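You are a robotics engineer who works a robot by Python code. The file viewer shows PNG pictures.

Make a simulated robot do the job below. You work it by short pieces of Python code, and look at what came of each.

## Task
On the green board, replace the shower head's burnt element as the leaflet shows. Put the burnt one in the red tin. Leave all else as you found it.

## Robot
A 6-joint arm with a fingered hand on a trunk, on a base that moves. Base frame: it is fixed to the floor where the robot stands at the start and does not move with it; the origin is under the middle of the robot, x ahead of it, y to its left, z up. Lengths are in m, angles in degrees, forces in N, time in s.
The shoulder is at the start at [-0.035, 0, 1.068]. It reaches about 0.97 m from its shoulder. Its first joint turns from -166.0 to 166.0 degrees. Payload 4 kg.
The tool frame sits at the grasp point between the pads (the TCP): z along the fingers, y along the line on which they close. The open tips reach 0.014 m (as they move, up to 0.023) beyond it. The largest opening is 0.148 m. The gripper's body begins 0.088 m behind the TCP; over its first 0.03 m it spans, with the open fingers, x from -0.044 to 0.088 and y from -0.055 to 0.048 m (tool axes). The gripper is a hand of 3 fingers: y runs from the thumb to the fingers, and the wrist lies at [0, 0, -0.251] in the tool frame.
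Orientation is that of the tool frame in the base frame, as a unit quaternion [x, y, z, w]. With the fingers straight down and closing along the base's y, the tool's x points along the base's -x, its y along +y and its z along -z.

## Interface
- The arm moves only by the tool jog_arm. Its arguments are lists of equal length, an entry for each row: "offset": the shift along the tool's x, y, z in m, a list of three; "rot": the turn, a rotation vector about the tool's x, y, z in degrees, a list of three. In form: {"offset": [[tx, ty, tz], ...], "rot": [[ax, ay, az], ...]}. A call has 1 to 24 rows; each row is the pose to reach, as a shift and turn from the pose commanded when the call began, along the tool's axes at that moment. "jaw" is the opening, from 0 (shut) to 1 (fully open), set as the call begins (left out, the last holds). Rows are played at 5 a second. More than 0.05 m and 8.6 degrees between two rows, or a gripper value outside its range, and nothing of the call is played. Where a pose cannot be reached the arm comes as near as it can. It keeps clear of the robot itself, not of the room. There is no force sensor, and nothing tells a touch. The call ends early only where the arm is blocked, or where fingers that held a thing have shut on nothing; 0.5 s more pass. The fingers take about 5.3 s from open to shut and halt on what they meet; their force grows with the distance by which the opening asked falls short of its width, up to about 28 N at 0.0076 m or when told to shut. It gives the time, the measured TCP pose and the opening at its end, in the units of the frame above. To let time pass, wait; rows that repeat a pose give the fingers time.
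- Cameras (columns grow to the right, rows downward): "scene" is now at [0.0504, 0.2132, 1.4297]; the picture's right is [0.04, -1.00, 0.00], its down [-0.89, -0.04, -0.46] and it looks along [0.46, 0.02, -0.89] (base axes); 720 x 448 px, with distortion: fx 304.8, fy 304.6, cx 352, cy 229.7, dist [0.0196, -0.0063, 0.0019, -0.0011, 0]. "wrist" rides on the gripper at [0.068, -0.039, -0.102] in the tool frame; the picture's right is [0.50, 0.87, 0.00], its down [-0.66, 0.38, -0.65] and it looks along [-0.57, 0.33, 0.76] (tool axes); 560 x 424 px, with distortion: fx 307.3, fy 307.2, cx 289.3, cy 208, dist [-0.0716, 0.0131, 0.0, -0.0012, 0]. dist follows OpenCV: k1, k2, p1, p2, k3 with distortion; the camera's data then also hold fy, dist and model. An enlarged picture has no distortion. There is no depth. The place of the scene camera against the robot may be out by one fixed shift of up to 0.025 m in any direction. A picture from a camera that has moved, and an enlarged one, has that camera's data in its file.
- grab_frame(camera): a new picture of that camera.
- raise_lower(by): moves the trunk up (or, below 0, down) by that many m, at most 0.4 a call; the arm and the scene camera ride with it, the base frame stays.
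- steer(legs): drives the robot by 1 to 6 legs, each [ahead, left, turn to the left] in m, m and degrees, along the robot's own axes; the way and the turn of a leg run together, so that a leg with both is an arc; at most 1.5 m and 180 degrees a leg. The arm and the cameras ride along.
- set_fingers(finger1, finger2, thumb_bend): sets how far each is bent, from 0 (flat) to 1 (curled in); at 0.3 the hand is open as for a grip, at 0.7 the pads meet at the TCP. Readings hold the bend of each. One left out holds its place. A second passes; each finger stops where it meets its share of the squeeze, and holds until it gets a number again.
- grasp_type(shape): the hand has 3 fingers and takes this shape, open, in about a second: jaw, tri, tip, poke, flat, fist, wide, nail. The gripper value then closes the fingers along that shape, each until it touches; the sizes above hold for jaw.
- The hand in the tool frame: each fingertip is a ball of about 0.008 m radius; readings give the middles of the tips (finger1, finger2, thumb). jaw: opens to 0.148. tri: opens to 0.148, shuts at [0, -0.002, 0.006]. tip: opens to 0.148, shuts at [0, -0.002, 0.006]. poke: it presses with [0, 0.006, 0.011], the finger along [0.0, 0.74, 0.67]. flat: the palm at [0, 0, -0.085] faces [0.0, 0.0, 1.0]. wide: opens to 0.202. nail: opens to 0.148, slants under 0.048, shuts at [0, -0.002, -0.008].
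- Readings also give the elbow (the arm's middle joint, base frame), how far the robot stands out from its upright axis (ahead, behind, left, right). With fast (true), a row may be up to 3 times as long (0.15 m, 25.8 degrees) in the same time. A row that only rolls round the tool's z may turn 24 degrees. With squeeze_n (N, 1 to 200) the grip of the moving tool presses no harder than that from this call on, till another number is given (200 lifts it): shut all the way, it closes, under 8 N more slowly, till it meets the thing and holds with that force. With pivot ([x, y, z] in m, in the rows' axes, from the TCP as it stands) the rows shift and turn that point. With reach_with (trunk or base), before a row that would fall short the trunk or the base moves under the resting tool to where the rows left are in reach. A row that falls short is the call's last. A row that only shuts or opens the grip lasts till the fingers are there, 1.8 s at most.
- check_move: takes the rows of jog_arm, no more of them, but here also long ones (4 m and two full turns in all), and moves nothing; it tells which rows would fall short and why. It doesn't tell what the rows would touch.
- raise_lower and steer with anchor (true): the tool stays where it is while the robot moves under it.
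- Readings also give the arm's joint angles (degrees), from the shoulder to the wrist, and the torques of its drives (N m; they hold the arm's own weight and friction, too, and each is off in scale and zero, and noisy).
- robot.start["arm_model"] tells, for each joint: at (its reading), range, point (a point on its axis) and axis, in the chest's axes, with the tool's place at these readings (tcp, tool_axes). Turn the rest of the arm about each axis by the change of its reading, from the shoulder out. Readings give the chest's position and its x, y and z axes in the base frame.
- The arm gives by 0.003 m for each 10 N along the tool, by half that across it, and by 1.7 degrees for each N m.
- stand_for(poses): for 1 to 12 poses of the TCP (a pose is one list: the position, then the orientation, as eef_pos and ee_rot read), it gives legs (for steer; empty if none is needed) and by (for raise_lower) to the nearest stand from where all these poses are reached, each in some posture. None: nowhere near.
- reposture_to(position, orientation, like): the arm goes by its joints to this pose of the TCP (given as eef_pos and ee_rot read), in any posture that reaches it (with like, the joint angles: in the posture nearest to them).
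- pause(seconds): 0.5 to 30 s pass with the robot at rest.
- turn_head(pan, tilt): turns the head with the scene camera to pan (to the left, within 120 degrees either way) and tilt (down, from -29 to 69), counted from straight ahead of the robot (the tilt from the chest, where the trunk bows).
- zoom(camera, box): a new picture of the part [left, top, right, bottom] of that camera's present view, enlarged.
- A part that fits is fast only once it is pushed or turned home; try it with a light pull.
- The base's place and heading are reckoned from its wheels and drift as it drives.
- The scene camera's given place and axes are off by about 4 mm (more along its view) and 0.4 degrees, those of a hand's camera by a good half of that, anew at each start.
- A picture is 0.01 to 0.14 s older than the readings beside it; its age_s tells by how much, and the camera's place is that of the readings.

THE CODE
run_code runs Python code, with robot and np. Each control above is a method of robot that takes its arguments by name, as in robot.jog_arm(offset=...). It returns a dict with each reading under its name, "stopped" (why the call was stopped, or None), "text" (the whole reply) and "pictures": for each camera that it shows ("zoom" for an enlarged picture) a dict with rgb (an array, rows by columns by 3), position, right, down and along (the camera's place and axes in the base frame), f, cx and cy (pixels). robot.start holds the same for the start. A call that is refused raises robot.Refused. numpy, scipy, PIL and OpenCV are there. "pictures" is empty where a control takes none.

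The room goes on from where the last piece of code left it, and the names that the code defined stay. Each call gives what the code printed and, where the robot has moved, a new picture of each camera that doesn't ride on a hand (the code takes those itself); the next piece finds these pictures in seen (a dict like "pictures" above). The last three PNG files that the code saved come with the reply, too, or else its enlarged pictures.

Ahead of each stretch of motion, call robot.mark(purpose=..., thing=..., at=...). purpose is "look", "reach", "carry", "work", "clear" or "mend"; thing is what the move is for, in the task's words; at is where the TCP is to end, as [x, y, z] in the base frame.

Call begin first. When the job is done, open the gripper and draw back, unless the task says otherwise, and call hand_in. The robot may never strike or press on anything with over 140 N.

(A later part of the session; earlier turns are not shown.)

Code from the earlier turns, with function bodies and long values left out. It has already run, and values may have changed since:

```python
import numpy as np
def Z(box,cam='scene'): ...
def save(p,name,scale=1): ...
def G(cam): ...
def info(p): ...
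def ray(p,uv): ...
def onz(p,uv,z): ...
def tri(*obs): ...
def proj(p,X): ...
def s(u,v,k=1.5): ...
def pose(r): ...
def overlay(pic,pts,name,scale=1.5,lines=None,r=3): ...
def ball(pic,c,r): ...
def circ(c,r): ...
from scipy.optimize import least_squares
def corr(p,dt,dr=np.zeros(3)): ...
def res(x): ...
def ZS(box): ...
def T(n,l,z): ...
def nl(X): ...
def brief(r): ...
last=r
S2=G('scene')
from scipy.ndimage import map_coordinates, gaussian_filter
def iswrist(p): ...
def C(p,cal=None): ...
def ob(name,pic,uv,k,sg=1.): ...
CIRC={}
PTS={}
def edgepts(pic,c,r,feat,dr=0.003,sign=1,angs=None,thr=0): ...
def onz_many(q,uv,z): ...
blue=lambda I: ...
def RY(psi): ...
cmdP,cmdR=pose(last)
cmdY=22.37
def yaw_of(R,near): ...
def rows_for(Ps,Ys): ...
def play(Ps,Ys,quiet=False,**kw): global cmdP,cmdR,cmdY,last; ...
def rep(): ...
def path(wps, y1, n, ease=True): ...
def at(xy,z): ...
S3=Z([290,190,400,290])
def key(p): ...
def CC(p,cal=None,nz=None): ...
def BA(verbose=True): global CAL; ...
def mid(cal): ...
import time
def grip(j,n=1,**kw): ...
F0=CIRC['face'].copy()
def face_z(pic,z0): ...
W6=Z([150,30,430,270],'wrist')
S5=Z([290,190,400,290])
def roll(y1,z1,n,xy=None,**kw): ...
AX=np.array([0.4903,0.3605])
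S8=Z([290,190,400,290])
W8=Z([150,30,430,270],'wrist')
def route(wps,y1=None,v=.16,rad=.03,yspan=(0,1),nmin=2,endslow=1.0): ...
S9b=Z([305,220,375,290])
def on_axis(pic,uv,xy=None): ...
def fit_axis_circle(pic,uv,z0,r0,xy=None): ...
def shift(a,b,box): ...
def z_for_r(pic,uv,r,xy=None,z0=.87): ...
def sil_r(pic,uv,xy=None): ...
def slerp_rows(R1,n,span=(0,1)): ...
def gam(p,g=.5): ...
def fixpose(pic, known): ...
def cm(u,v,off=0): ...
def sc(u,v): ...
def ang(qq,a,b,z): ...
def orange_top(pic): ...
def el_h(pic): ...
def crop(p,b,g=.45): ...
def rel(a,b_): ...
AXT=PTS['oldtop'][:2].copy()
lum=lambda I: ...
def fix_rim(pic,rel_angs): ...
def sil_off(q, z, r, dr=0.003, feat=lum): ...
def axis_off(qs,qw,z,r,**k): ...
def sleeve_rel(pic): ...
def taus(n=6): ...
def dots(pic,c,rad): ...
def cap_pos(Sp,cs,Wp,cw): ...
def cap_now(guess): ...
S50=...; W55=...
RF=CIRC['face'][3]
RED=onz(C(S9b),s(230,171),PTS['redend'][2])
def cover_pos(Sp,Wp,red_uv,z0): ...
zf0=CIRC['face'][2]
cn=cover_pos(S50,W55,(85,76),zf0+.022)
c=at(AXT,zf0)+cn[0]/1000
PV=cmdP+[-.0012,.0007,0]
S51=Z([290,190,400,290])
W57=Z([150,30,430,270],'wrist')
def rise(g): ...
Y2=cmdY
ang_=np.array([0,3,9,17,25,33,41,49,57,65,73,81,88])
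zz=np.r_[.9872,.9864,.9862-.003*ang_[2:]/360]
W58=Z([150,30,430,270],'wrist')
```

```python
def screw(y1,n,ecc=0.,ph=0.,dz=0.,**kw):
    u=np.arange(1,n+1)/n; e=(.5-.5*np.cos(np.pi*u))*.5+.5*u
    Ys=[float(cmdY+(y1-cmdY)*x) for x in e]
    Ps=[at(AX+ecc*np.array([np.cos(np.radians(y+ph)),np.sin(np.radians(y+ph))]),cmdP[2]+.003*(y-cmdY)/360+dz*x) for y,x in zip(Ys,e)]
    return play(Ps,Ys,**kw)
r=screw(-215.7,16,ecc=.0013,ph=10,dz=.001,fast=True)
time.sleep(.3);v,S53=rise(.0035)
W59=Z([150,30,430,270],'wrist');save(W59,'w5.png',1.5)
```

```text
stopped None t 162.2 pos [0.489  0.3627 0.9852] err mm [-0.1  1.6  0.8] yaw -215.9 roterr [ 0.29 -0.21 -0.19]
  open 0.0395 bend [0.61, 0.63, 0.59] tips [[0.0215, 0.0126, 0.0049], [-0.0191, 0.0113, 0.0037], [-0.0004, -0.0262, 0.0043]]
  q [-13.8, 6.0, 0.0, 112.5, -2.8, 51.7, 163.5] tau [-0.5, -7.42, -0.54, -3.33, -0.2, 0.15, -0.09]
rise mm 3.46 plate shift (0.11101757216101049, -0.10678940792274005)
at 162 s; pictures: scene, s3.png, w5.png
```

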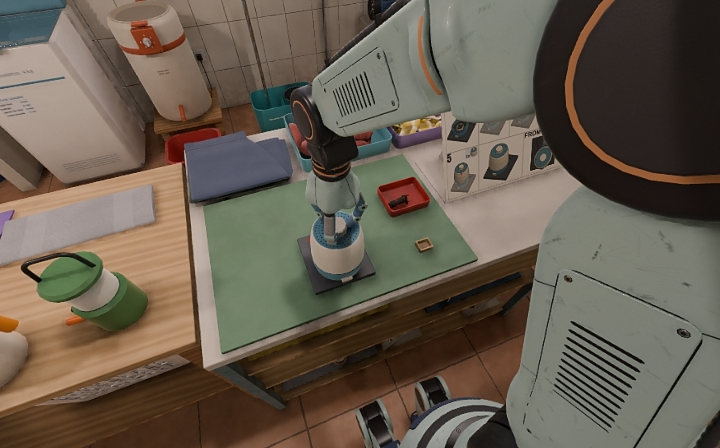

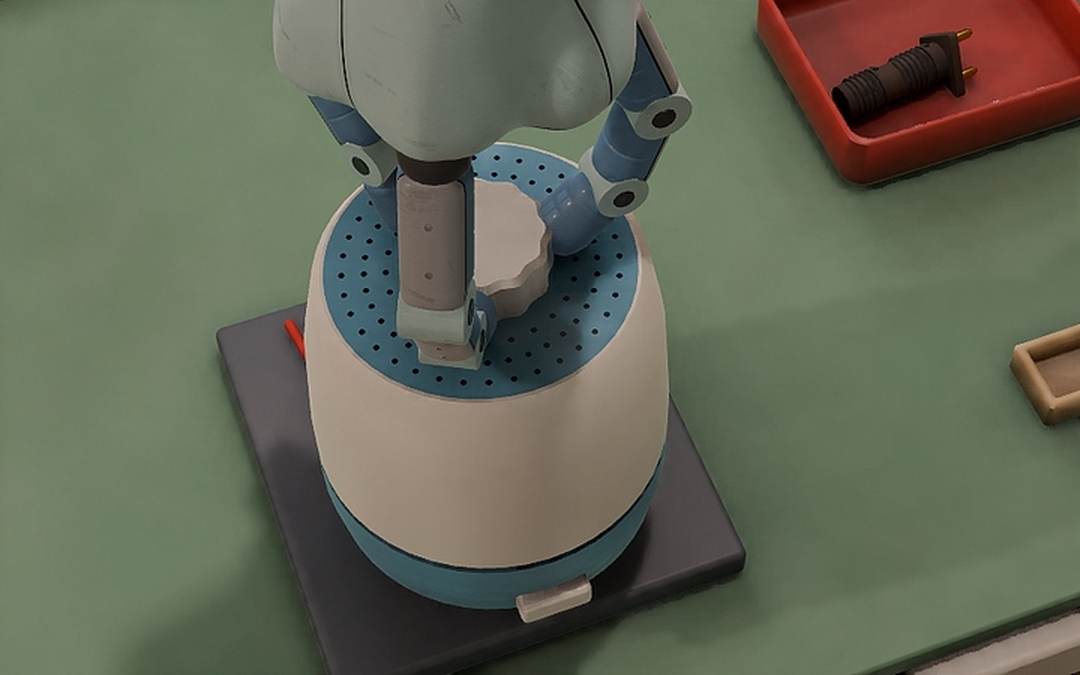

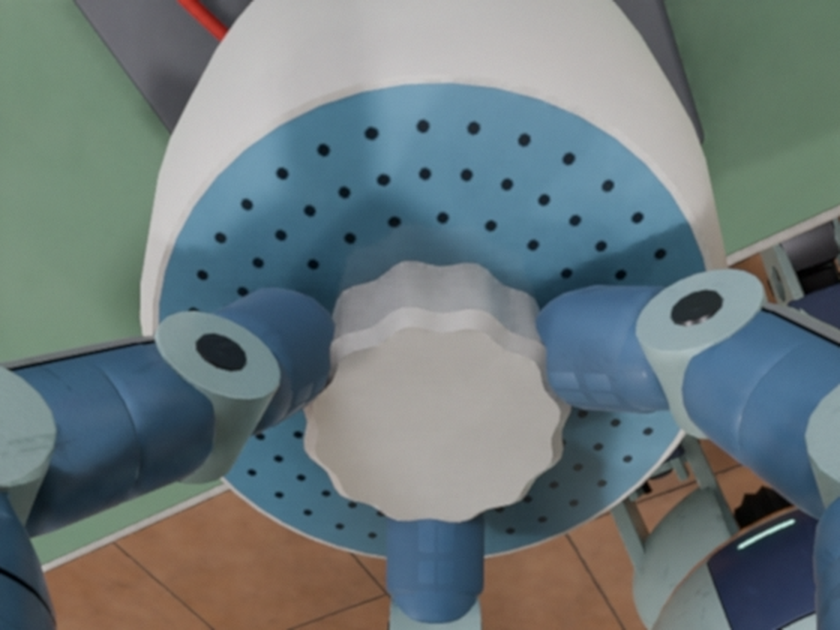

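```python
AX=np.array([.4901,.3607])
zc=.9855+.0034
r=play([at(AX,z) for z in (cmdP[2]+.001,cmdP[2]+.002,zc-.001,zc)],[cmdY]*4,jaw=.056/.148,quiet=True)
r=roll(114.3,zc,18,quiet=True)
r=grip(0)
r=screw(-215.7,20,dz=-.0005,fast=True)
time.sleep(.3);v,S54=rise(.001)
W60=Z([150,30,430,270],'wrist');save(W60,'w5.png',1.5)
```

```text
stopped None t 168.9 pos [0.4908 0.3592 0.9856] err mm [ 0.7 -1.5 -3.3] yaw 114.2 roterr [-0.03  0.16 -0.06]
  open 0.0369 bend [0.61, 0.61, 0.6] tips [[0.0202, 0.011, 0.004], [-0.0223, 0.0119, 0.0065], [-0.0007, -0.0259, 0.0048]]
  q [-13.7, 6.1, 0.0, 111.9, -2.9, 52.7, -166.7] tau [0.04, -9.54, -0.48, -4.96, -0.18, 0.01, -0.16]
stopped None t 173.4 pos [0.4901 0.3605 0.983 ] err mm [ 0.  -0.2 -2.7] yaw -215.7 roterr [ 0.    0.   -0.05]
  open 0.0372 bend [0.61, 0.61, 0.59] tips [[0.0202, 0.011, 0.004], [-0.0208, 0.0125, 0.0056], [-0.0007, -0.0259, 0.0048]]
  q [-13.6, 6.3, 0.0, 112.2, -2.9, 52.0, 163.3] tau [0.53, -9.17, -0.32, -4.25, -0.47, 0.29, -0.07]
rise mm 0.99 plate shift (0.8808175435301564, 0.03897998323127183)
at 173 s; pictures: scene, s3.png, w5.png
```

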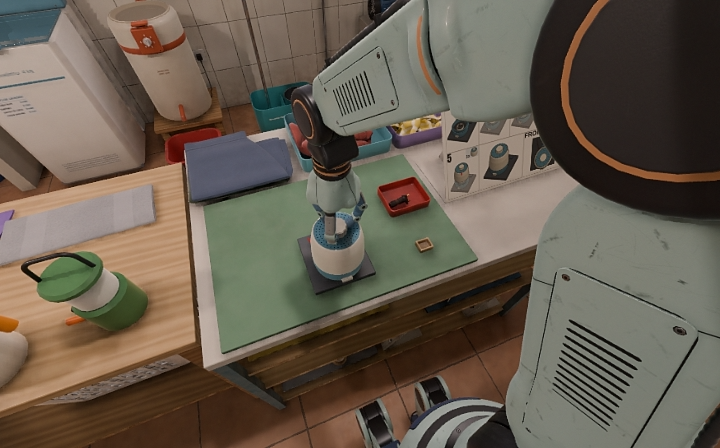

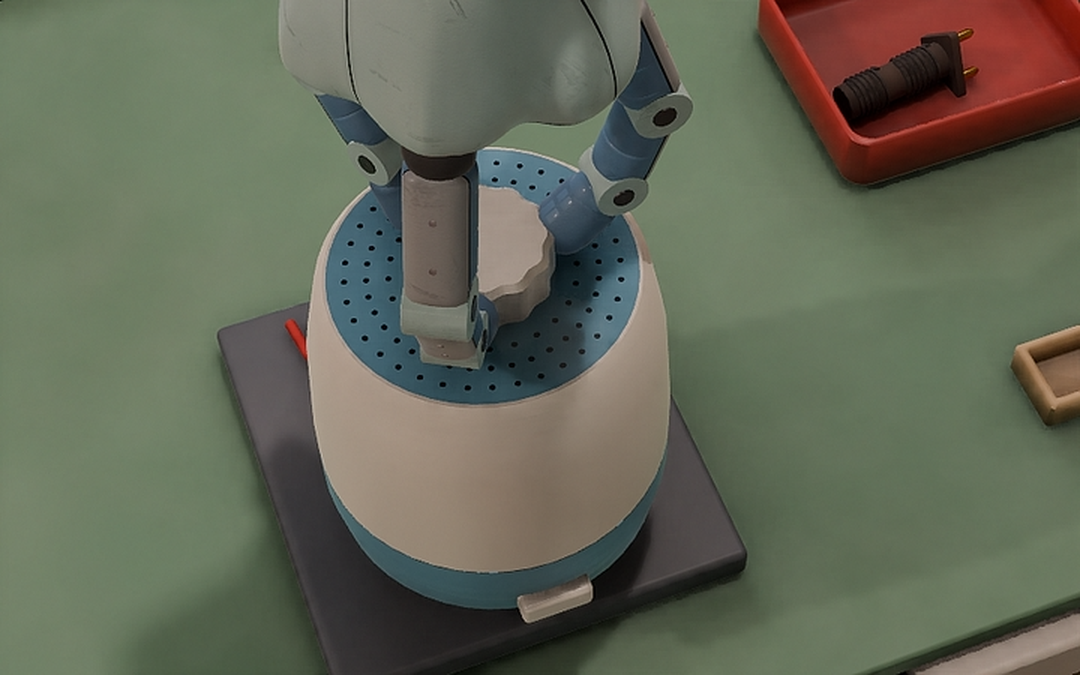

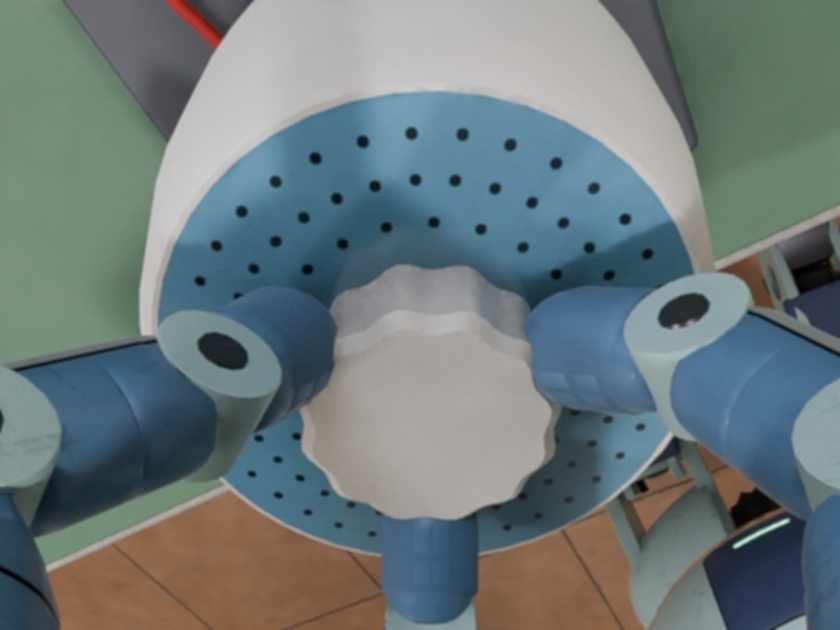

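```python
zc=.986
r=play([at(AX,zc)]*3,[cmdY]*3,jaw=.056/.148,quiet=True)
r=roll(-35.7,zc,10,quiet=True)
r=grip(0)
time.sleep(.3);W61=Z([150,30,430,270],'wrist');Y3=cmdY
def polar(Wp):
    p,R=pose(last);q=C(Wp)
    # face plane in the camera's own frame: fit the disc, then unwrap the dot rings
    a0=np.degrees(np.arctan2(*(q['position'][:2]-AXT)[::-1]));c=at(AXT,zf0)
    uw=edgepts(Wp,c,RF,blue,sign=-1,thr=2,dr=.004,angs=a0+np.r_[-52:50:3,140:165:3,195:220:3])
    c=least_squares(lambda x:(np.linalg.norm(onz_many(q,uw,x[2])[:,:2]-x[:2],axis=1)-RF)/.0003,c,loss='soft_l1',x_scale=.001).x
    ar=np.degrees(np.arctan2(q['right'][1],q['right'][0]))+90
    A,Rr=np.meshgrid(np.radians(ar+np.arange(-45,45,.25)),np.linspace(.025,.044,40))
    uv=proj(q,np.c_[(c[0]+Rr*np.cos(A)).ravel(),(c[1]+Rr*np.sin(A)).ravel(),np.full(A.size,c[2])])
    I=np.log(map_coordinates(Wp['rgb'][...,2].astype(float),[uv[:,1],uv[:,0]],order=1).reshape(A.shape)+10)
    return np.minimum(I-gaussian_filter(I,5),0)
def slip(P0,P1):
    ks=np.arange(-100,101);sc_=[np.corrcoef(P0[:,100:-100].ravel(),np.roll(P1,-k,1)[:,100:-100].ravel())[0,1] for k in ks];i=np.argmax(sc_);return ks[i]*.25,round(sc_[i],2)
PO0=polar(W61)
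r=screw(Y3-95,10,dz=-.0005,fast=True)
W62=Z([150,30,430,270],'wrist');print('slip',slip(PO0,polar(W62)));save(W62,'w5.png',1.5)
S55=Z([290,190,400,290]);save(S55,'s3.png',1.5)
```

```text
stopped None t 178.7 pos [0.4887 0.3608 0.9847] err mm [-1.4  0.1 -1.3] yaw -35.9 roterr [ 0.04 -0.25 -0.19]
  open 0.0355 bend [0.61, 0.6, 0.61] tips [[0.0212, 0.0129, 0.005], [-0.0236, 0.0135, 0.0051], [0.0, -0.0243, 0.0062]]
  q [-13.8, 6.2, 0.0, 112.4, -3.1, 51.8, -16.2] tau [-0.24, -9.21, -0.5, -5.18, 0.17, 0.0, -0.13]
stopped None t 181.2 pos [0.4894 0.3607 0.982 ] err mm [-0.7  0.  -2.7] yaw -129.2 roterr [0.06 0.15 1.52]
  open 0.0351 bend [0.59, 0.64, 0.61] tips [[0.0299, 0.005, 0.0054], [-0.0122, 0.0183, 0.0038], [0.0, -0.0242, 0.0046]]
  q [-13.6, 6.4, 0.0, 112.3, -2.6, 51.8, 76.4] tau [0.98, -9.39, -0.55, -4.68, 0.59, -0.09, 1.23]
slip (np.float64(24.5), np.float64(0.99))
at 181 s; pictures: scene, w5.png, s3.png
```

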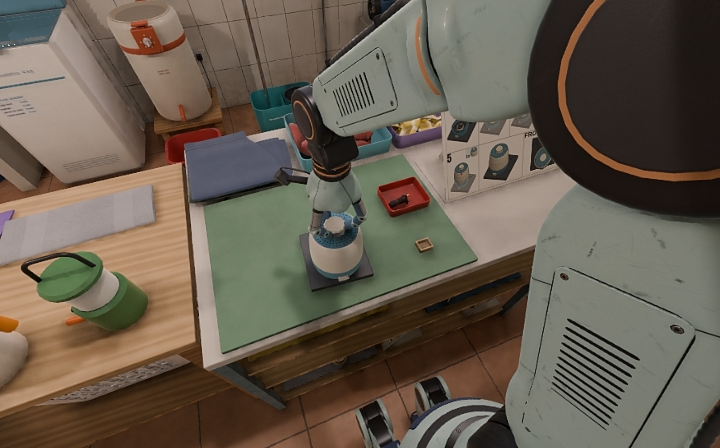

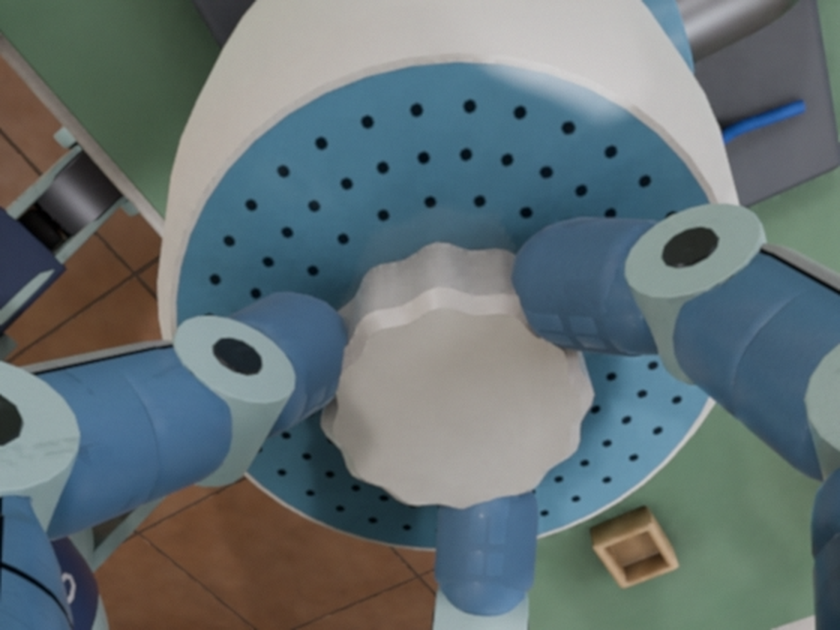

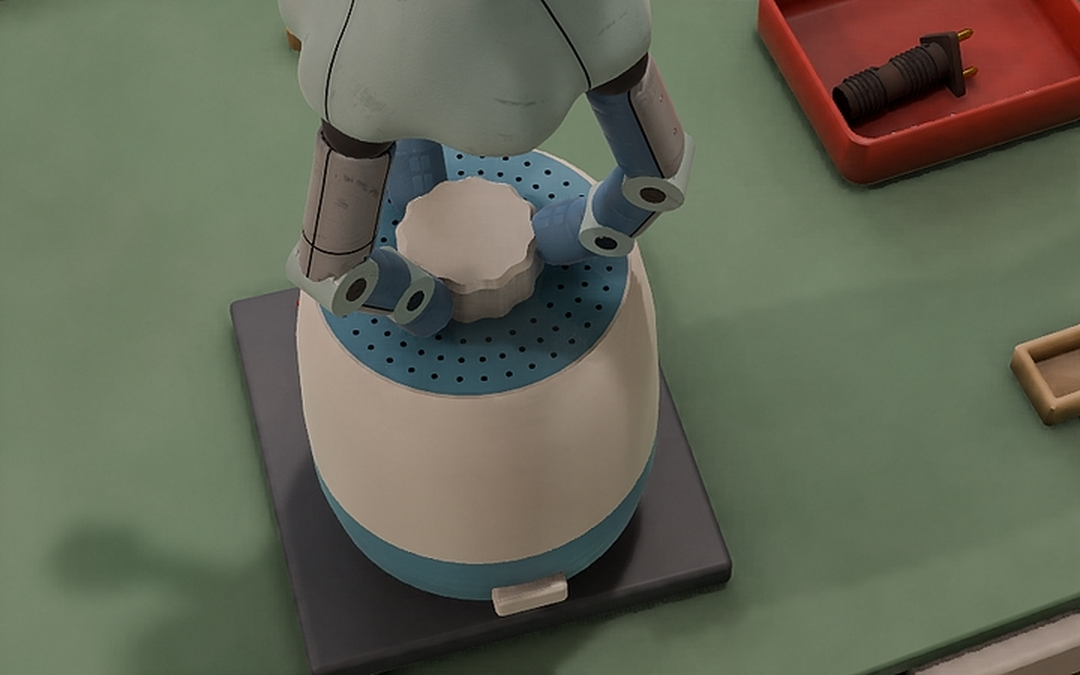

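```python
END=T(.55,-.02,1.12)
robot.mark(purpose='clear',thing='shower head cover',at=END.tolist())
r=grip(.070/.148)
time.sleep(.4)
W63=Z([150,30,430,270],'wrist');save(W63,'w5.png',1.5)
S56=Z([290,190,400,290]);save(S56,'s3.png',1.5)
def pl(pic,a,b_):
    A,B=onz(C(pic),s(*a),.826),onz(C(pic),s(*b_),.826);d=A-B;return A,B,np.degrees(np.arctan2(d[1],d[0]))
print(pl(S3,(218,331),(743,553)));print(pl(S55,(231,305),(730,565)))
```

```text
stopped None t 182.6 pos [0.4897 0.3606 0.9819] err mm [-0.4 -0.1 -2.8] yaw -130.7 roterr [-0.1   0.21 -0.01]
  open 0.071 bend [0.51, 0.51, 0.51] tips [[0.0385, 0.0219, 0.0063], [-0.0369, 0.0215, 0.0063], [-0.0007, -0.0435, 0.0054]]
  q [-13.7, 6.5, 0.0, 112.2, -2.9, 52.0, 78.2] tau [-0.15, -9.31, -0.63, -4.47, -0.08, 0.05, -0.07]
(array([0.5606, 0.4707, 0.826 ]), array([0.4753, 0.2737, 0.826 ]), np.float64(66.58674222643786))
(array([0.5727, 0.4676, 0.826 ]), array([0.4704, 0.2782, 0.826 ]), np.float64(61.62493106865998))
at 183 s; pictures: scene, w5.png, s3.png
```

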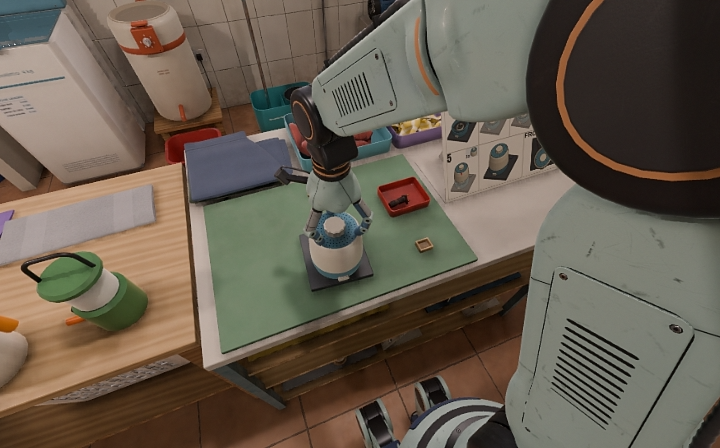

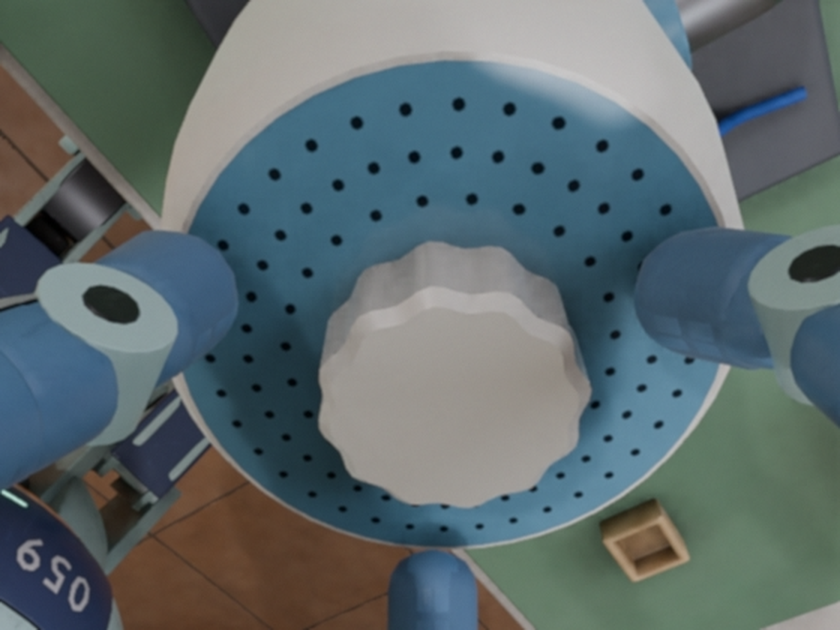

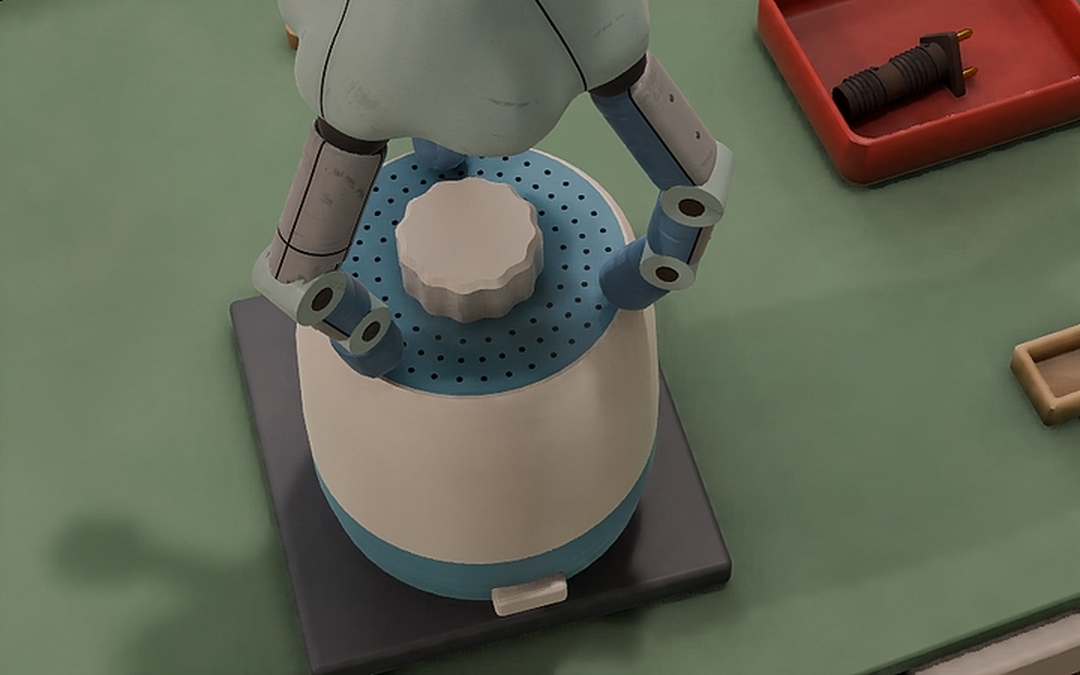

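```python
Ps,Ys=route([at(AX,1.09),END],v=.16,rad=.06)
r=play(Ps,Ys,jaw=1.0)
time.sleep(1.0)
S57=Z([285,170,485,300]);save(S57,'s3.png',1.5)
S58=Z([295,205,385,298]);save(S58,'s4.png',1.5)
Sf=G('scene');save(np.vstack([S2['rgb'],Sf['rgb']]),'cmp.png',1.3)
```

```text
stopped None t 184.8 pos [0.5117 0.1968 1.1189] err mm [-1.7 -1.5 -1.1] yaw -130.6 roterr [0.01 0.26 0.09]
  open 0.1469 bend [0.3, 0.3, 0.31] tips [[0.0711, 0.0419, 0.0061], [-0.0718, 0.0417, 0.0063], [0.0008, -0.0822, 0.0067]]
  q [11.4, -8.1, 0.0, 106.8, 2.1, 71.8, 51.0] tau [0.47, -6.29, -0.77, -5.41, -0.1, 0.11, -0.08]
at 185 s; pictures: scene, s3.png, s4.png, cmp.png
```

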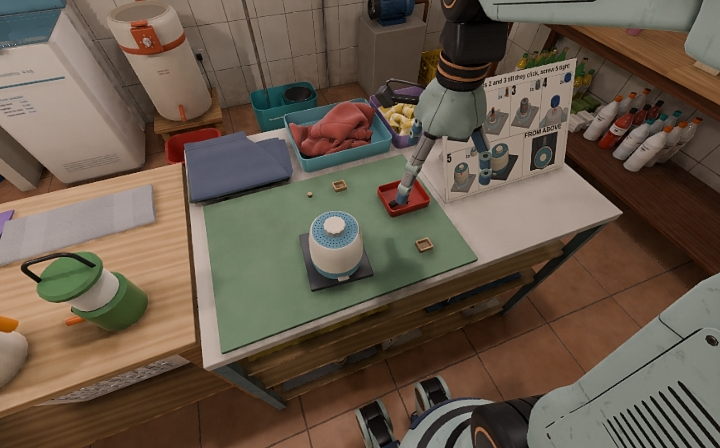

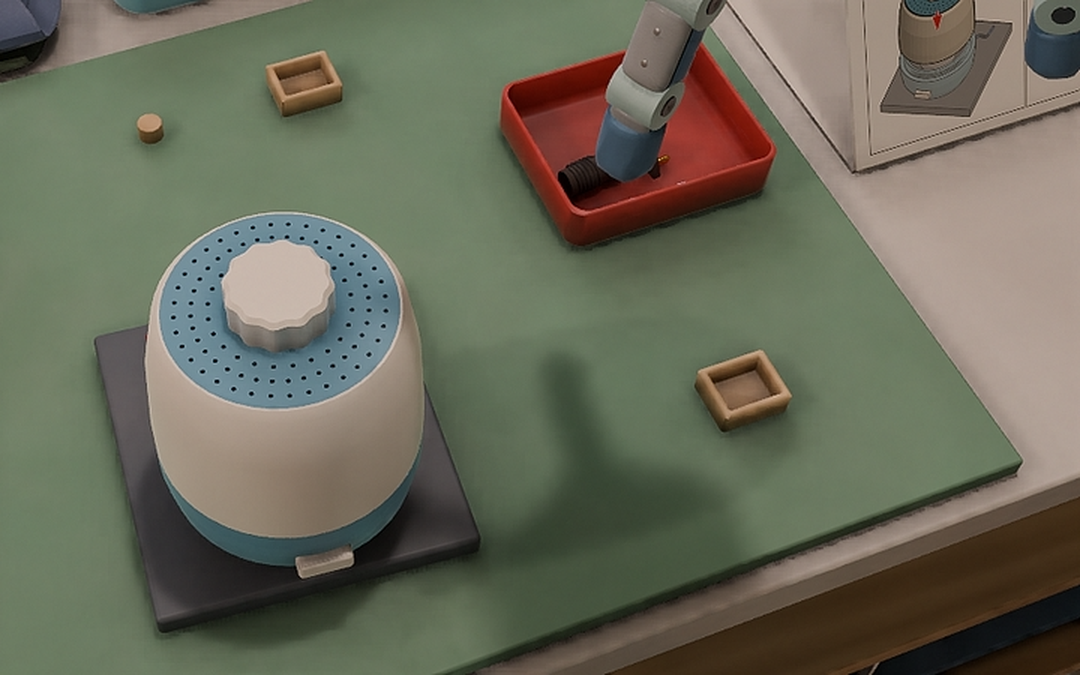

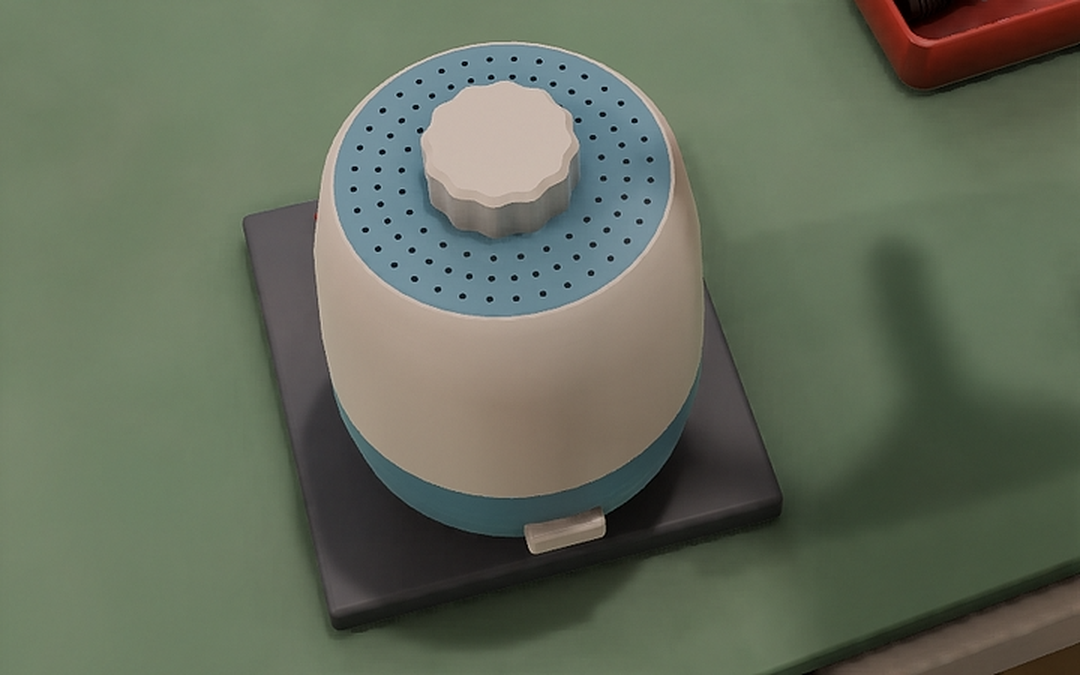

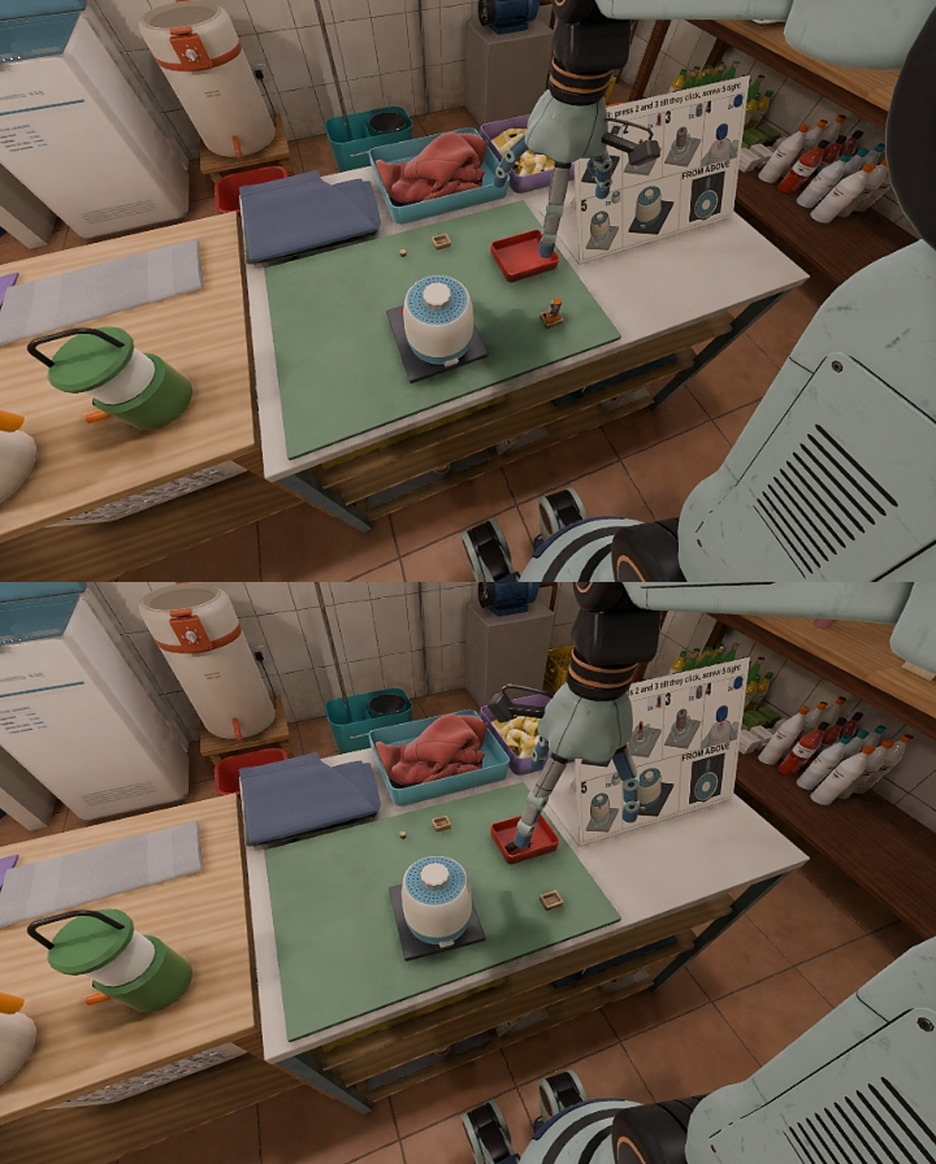

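Request:
hand_in()

```text
Handed in.
```

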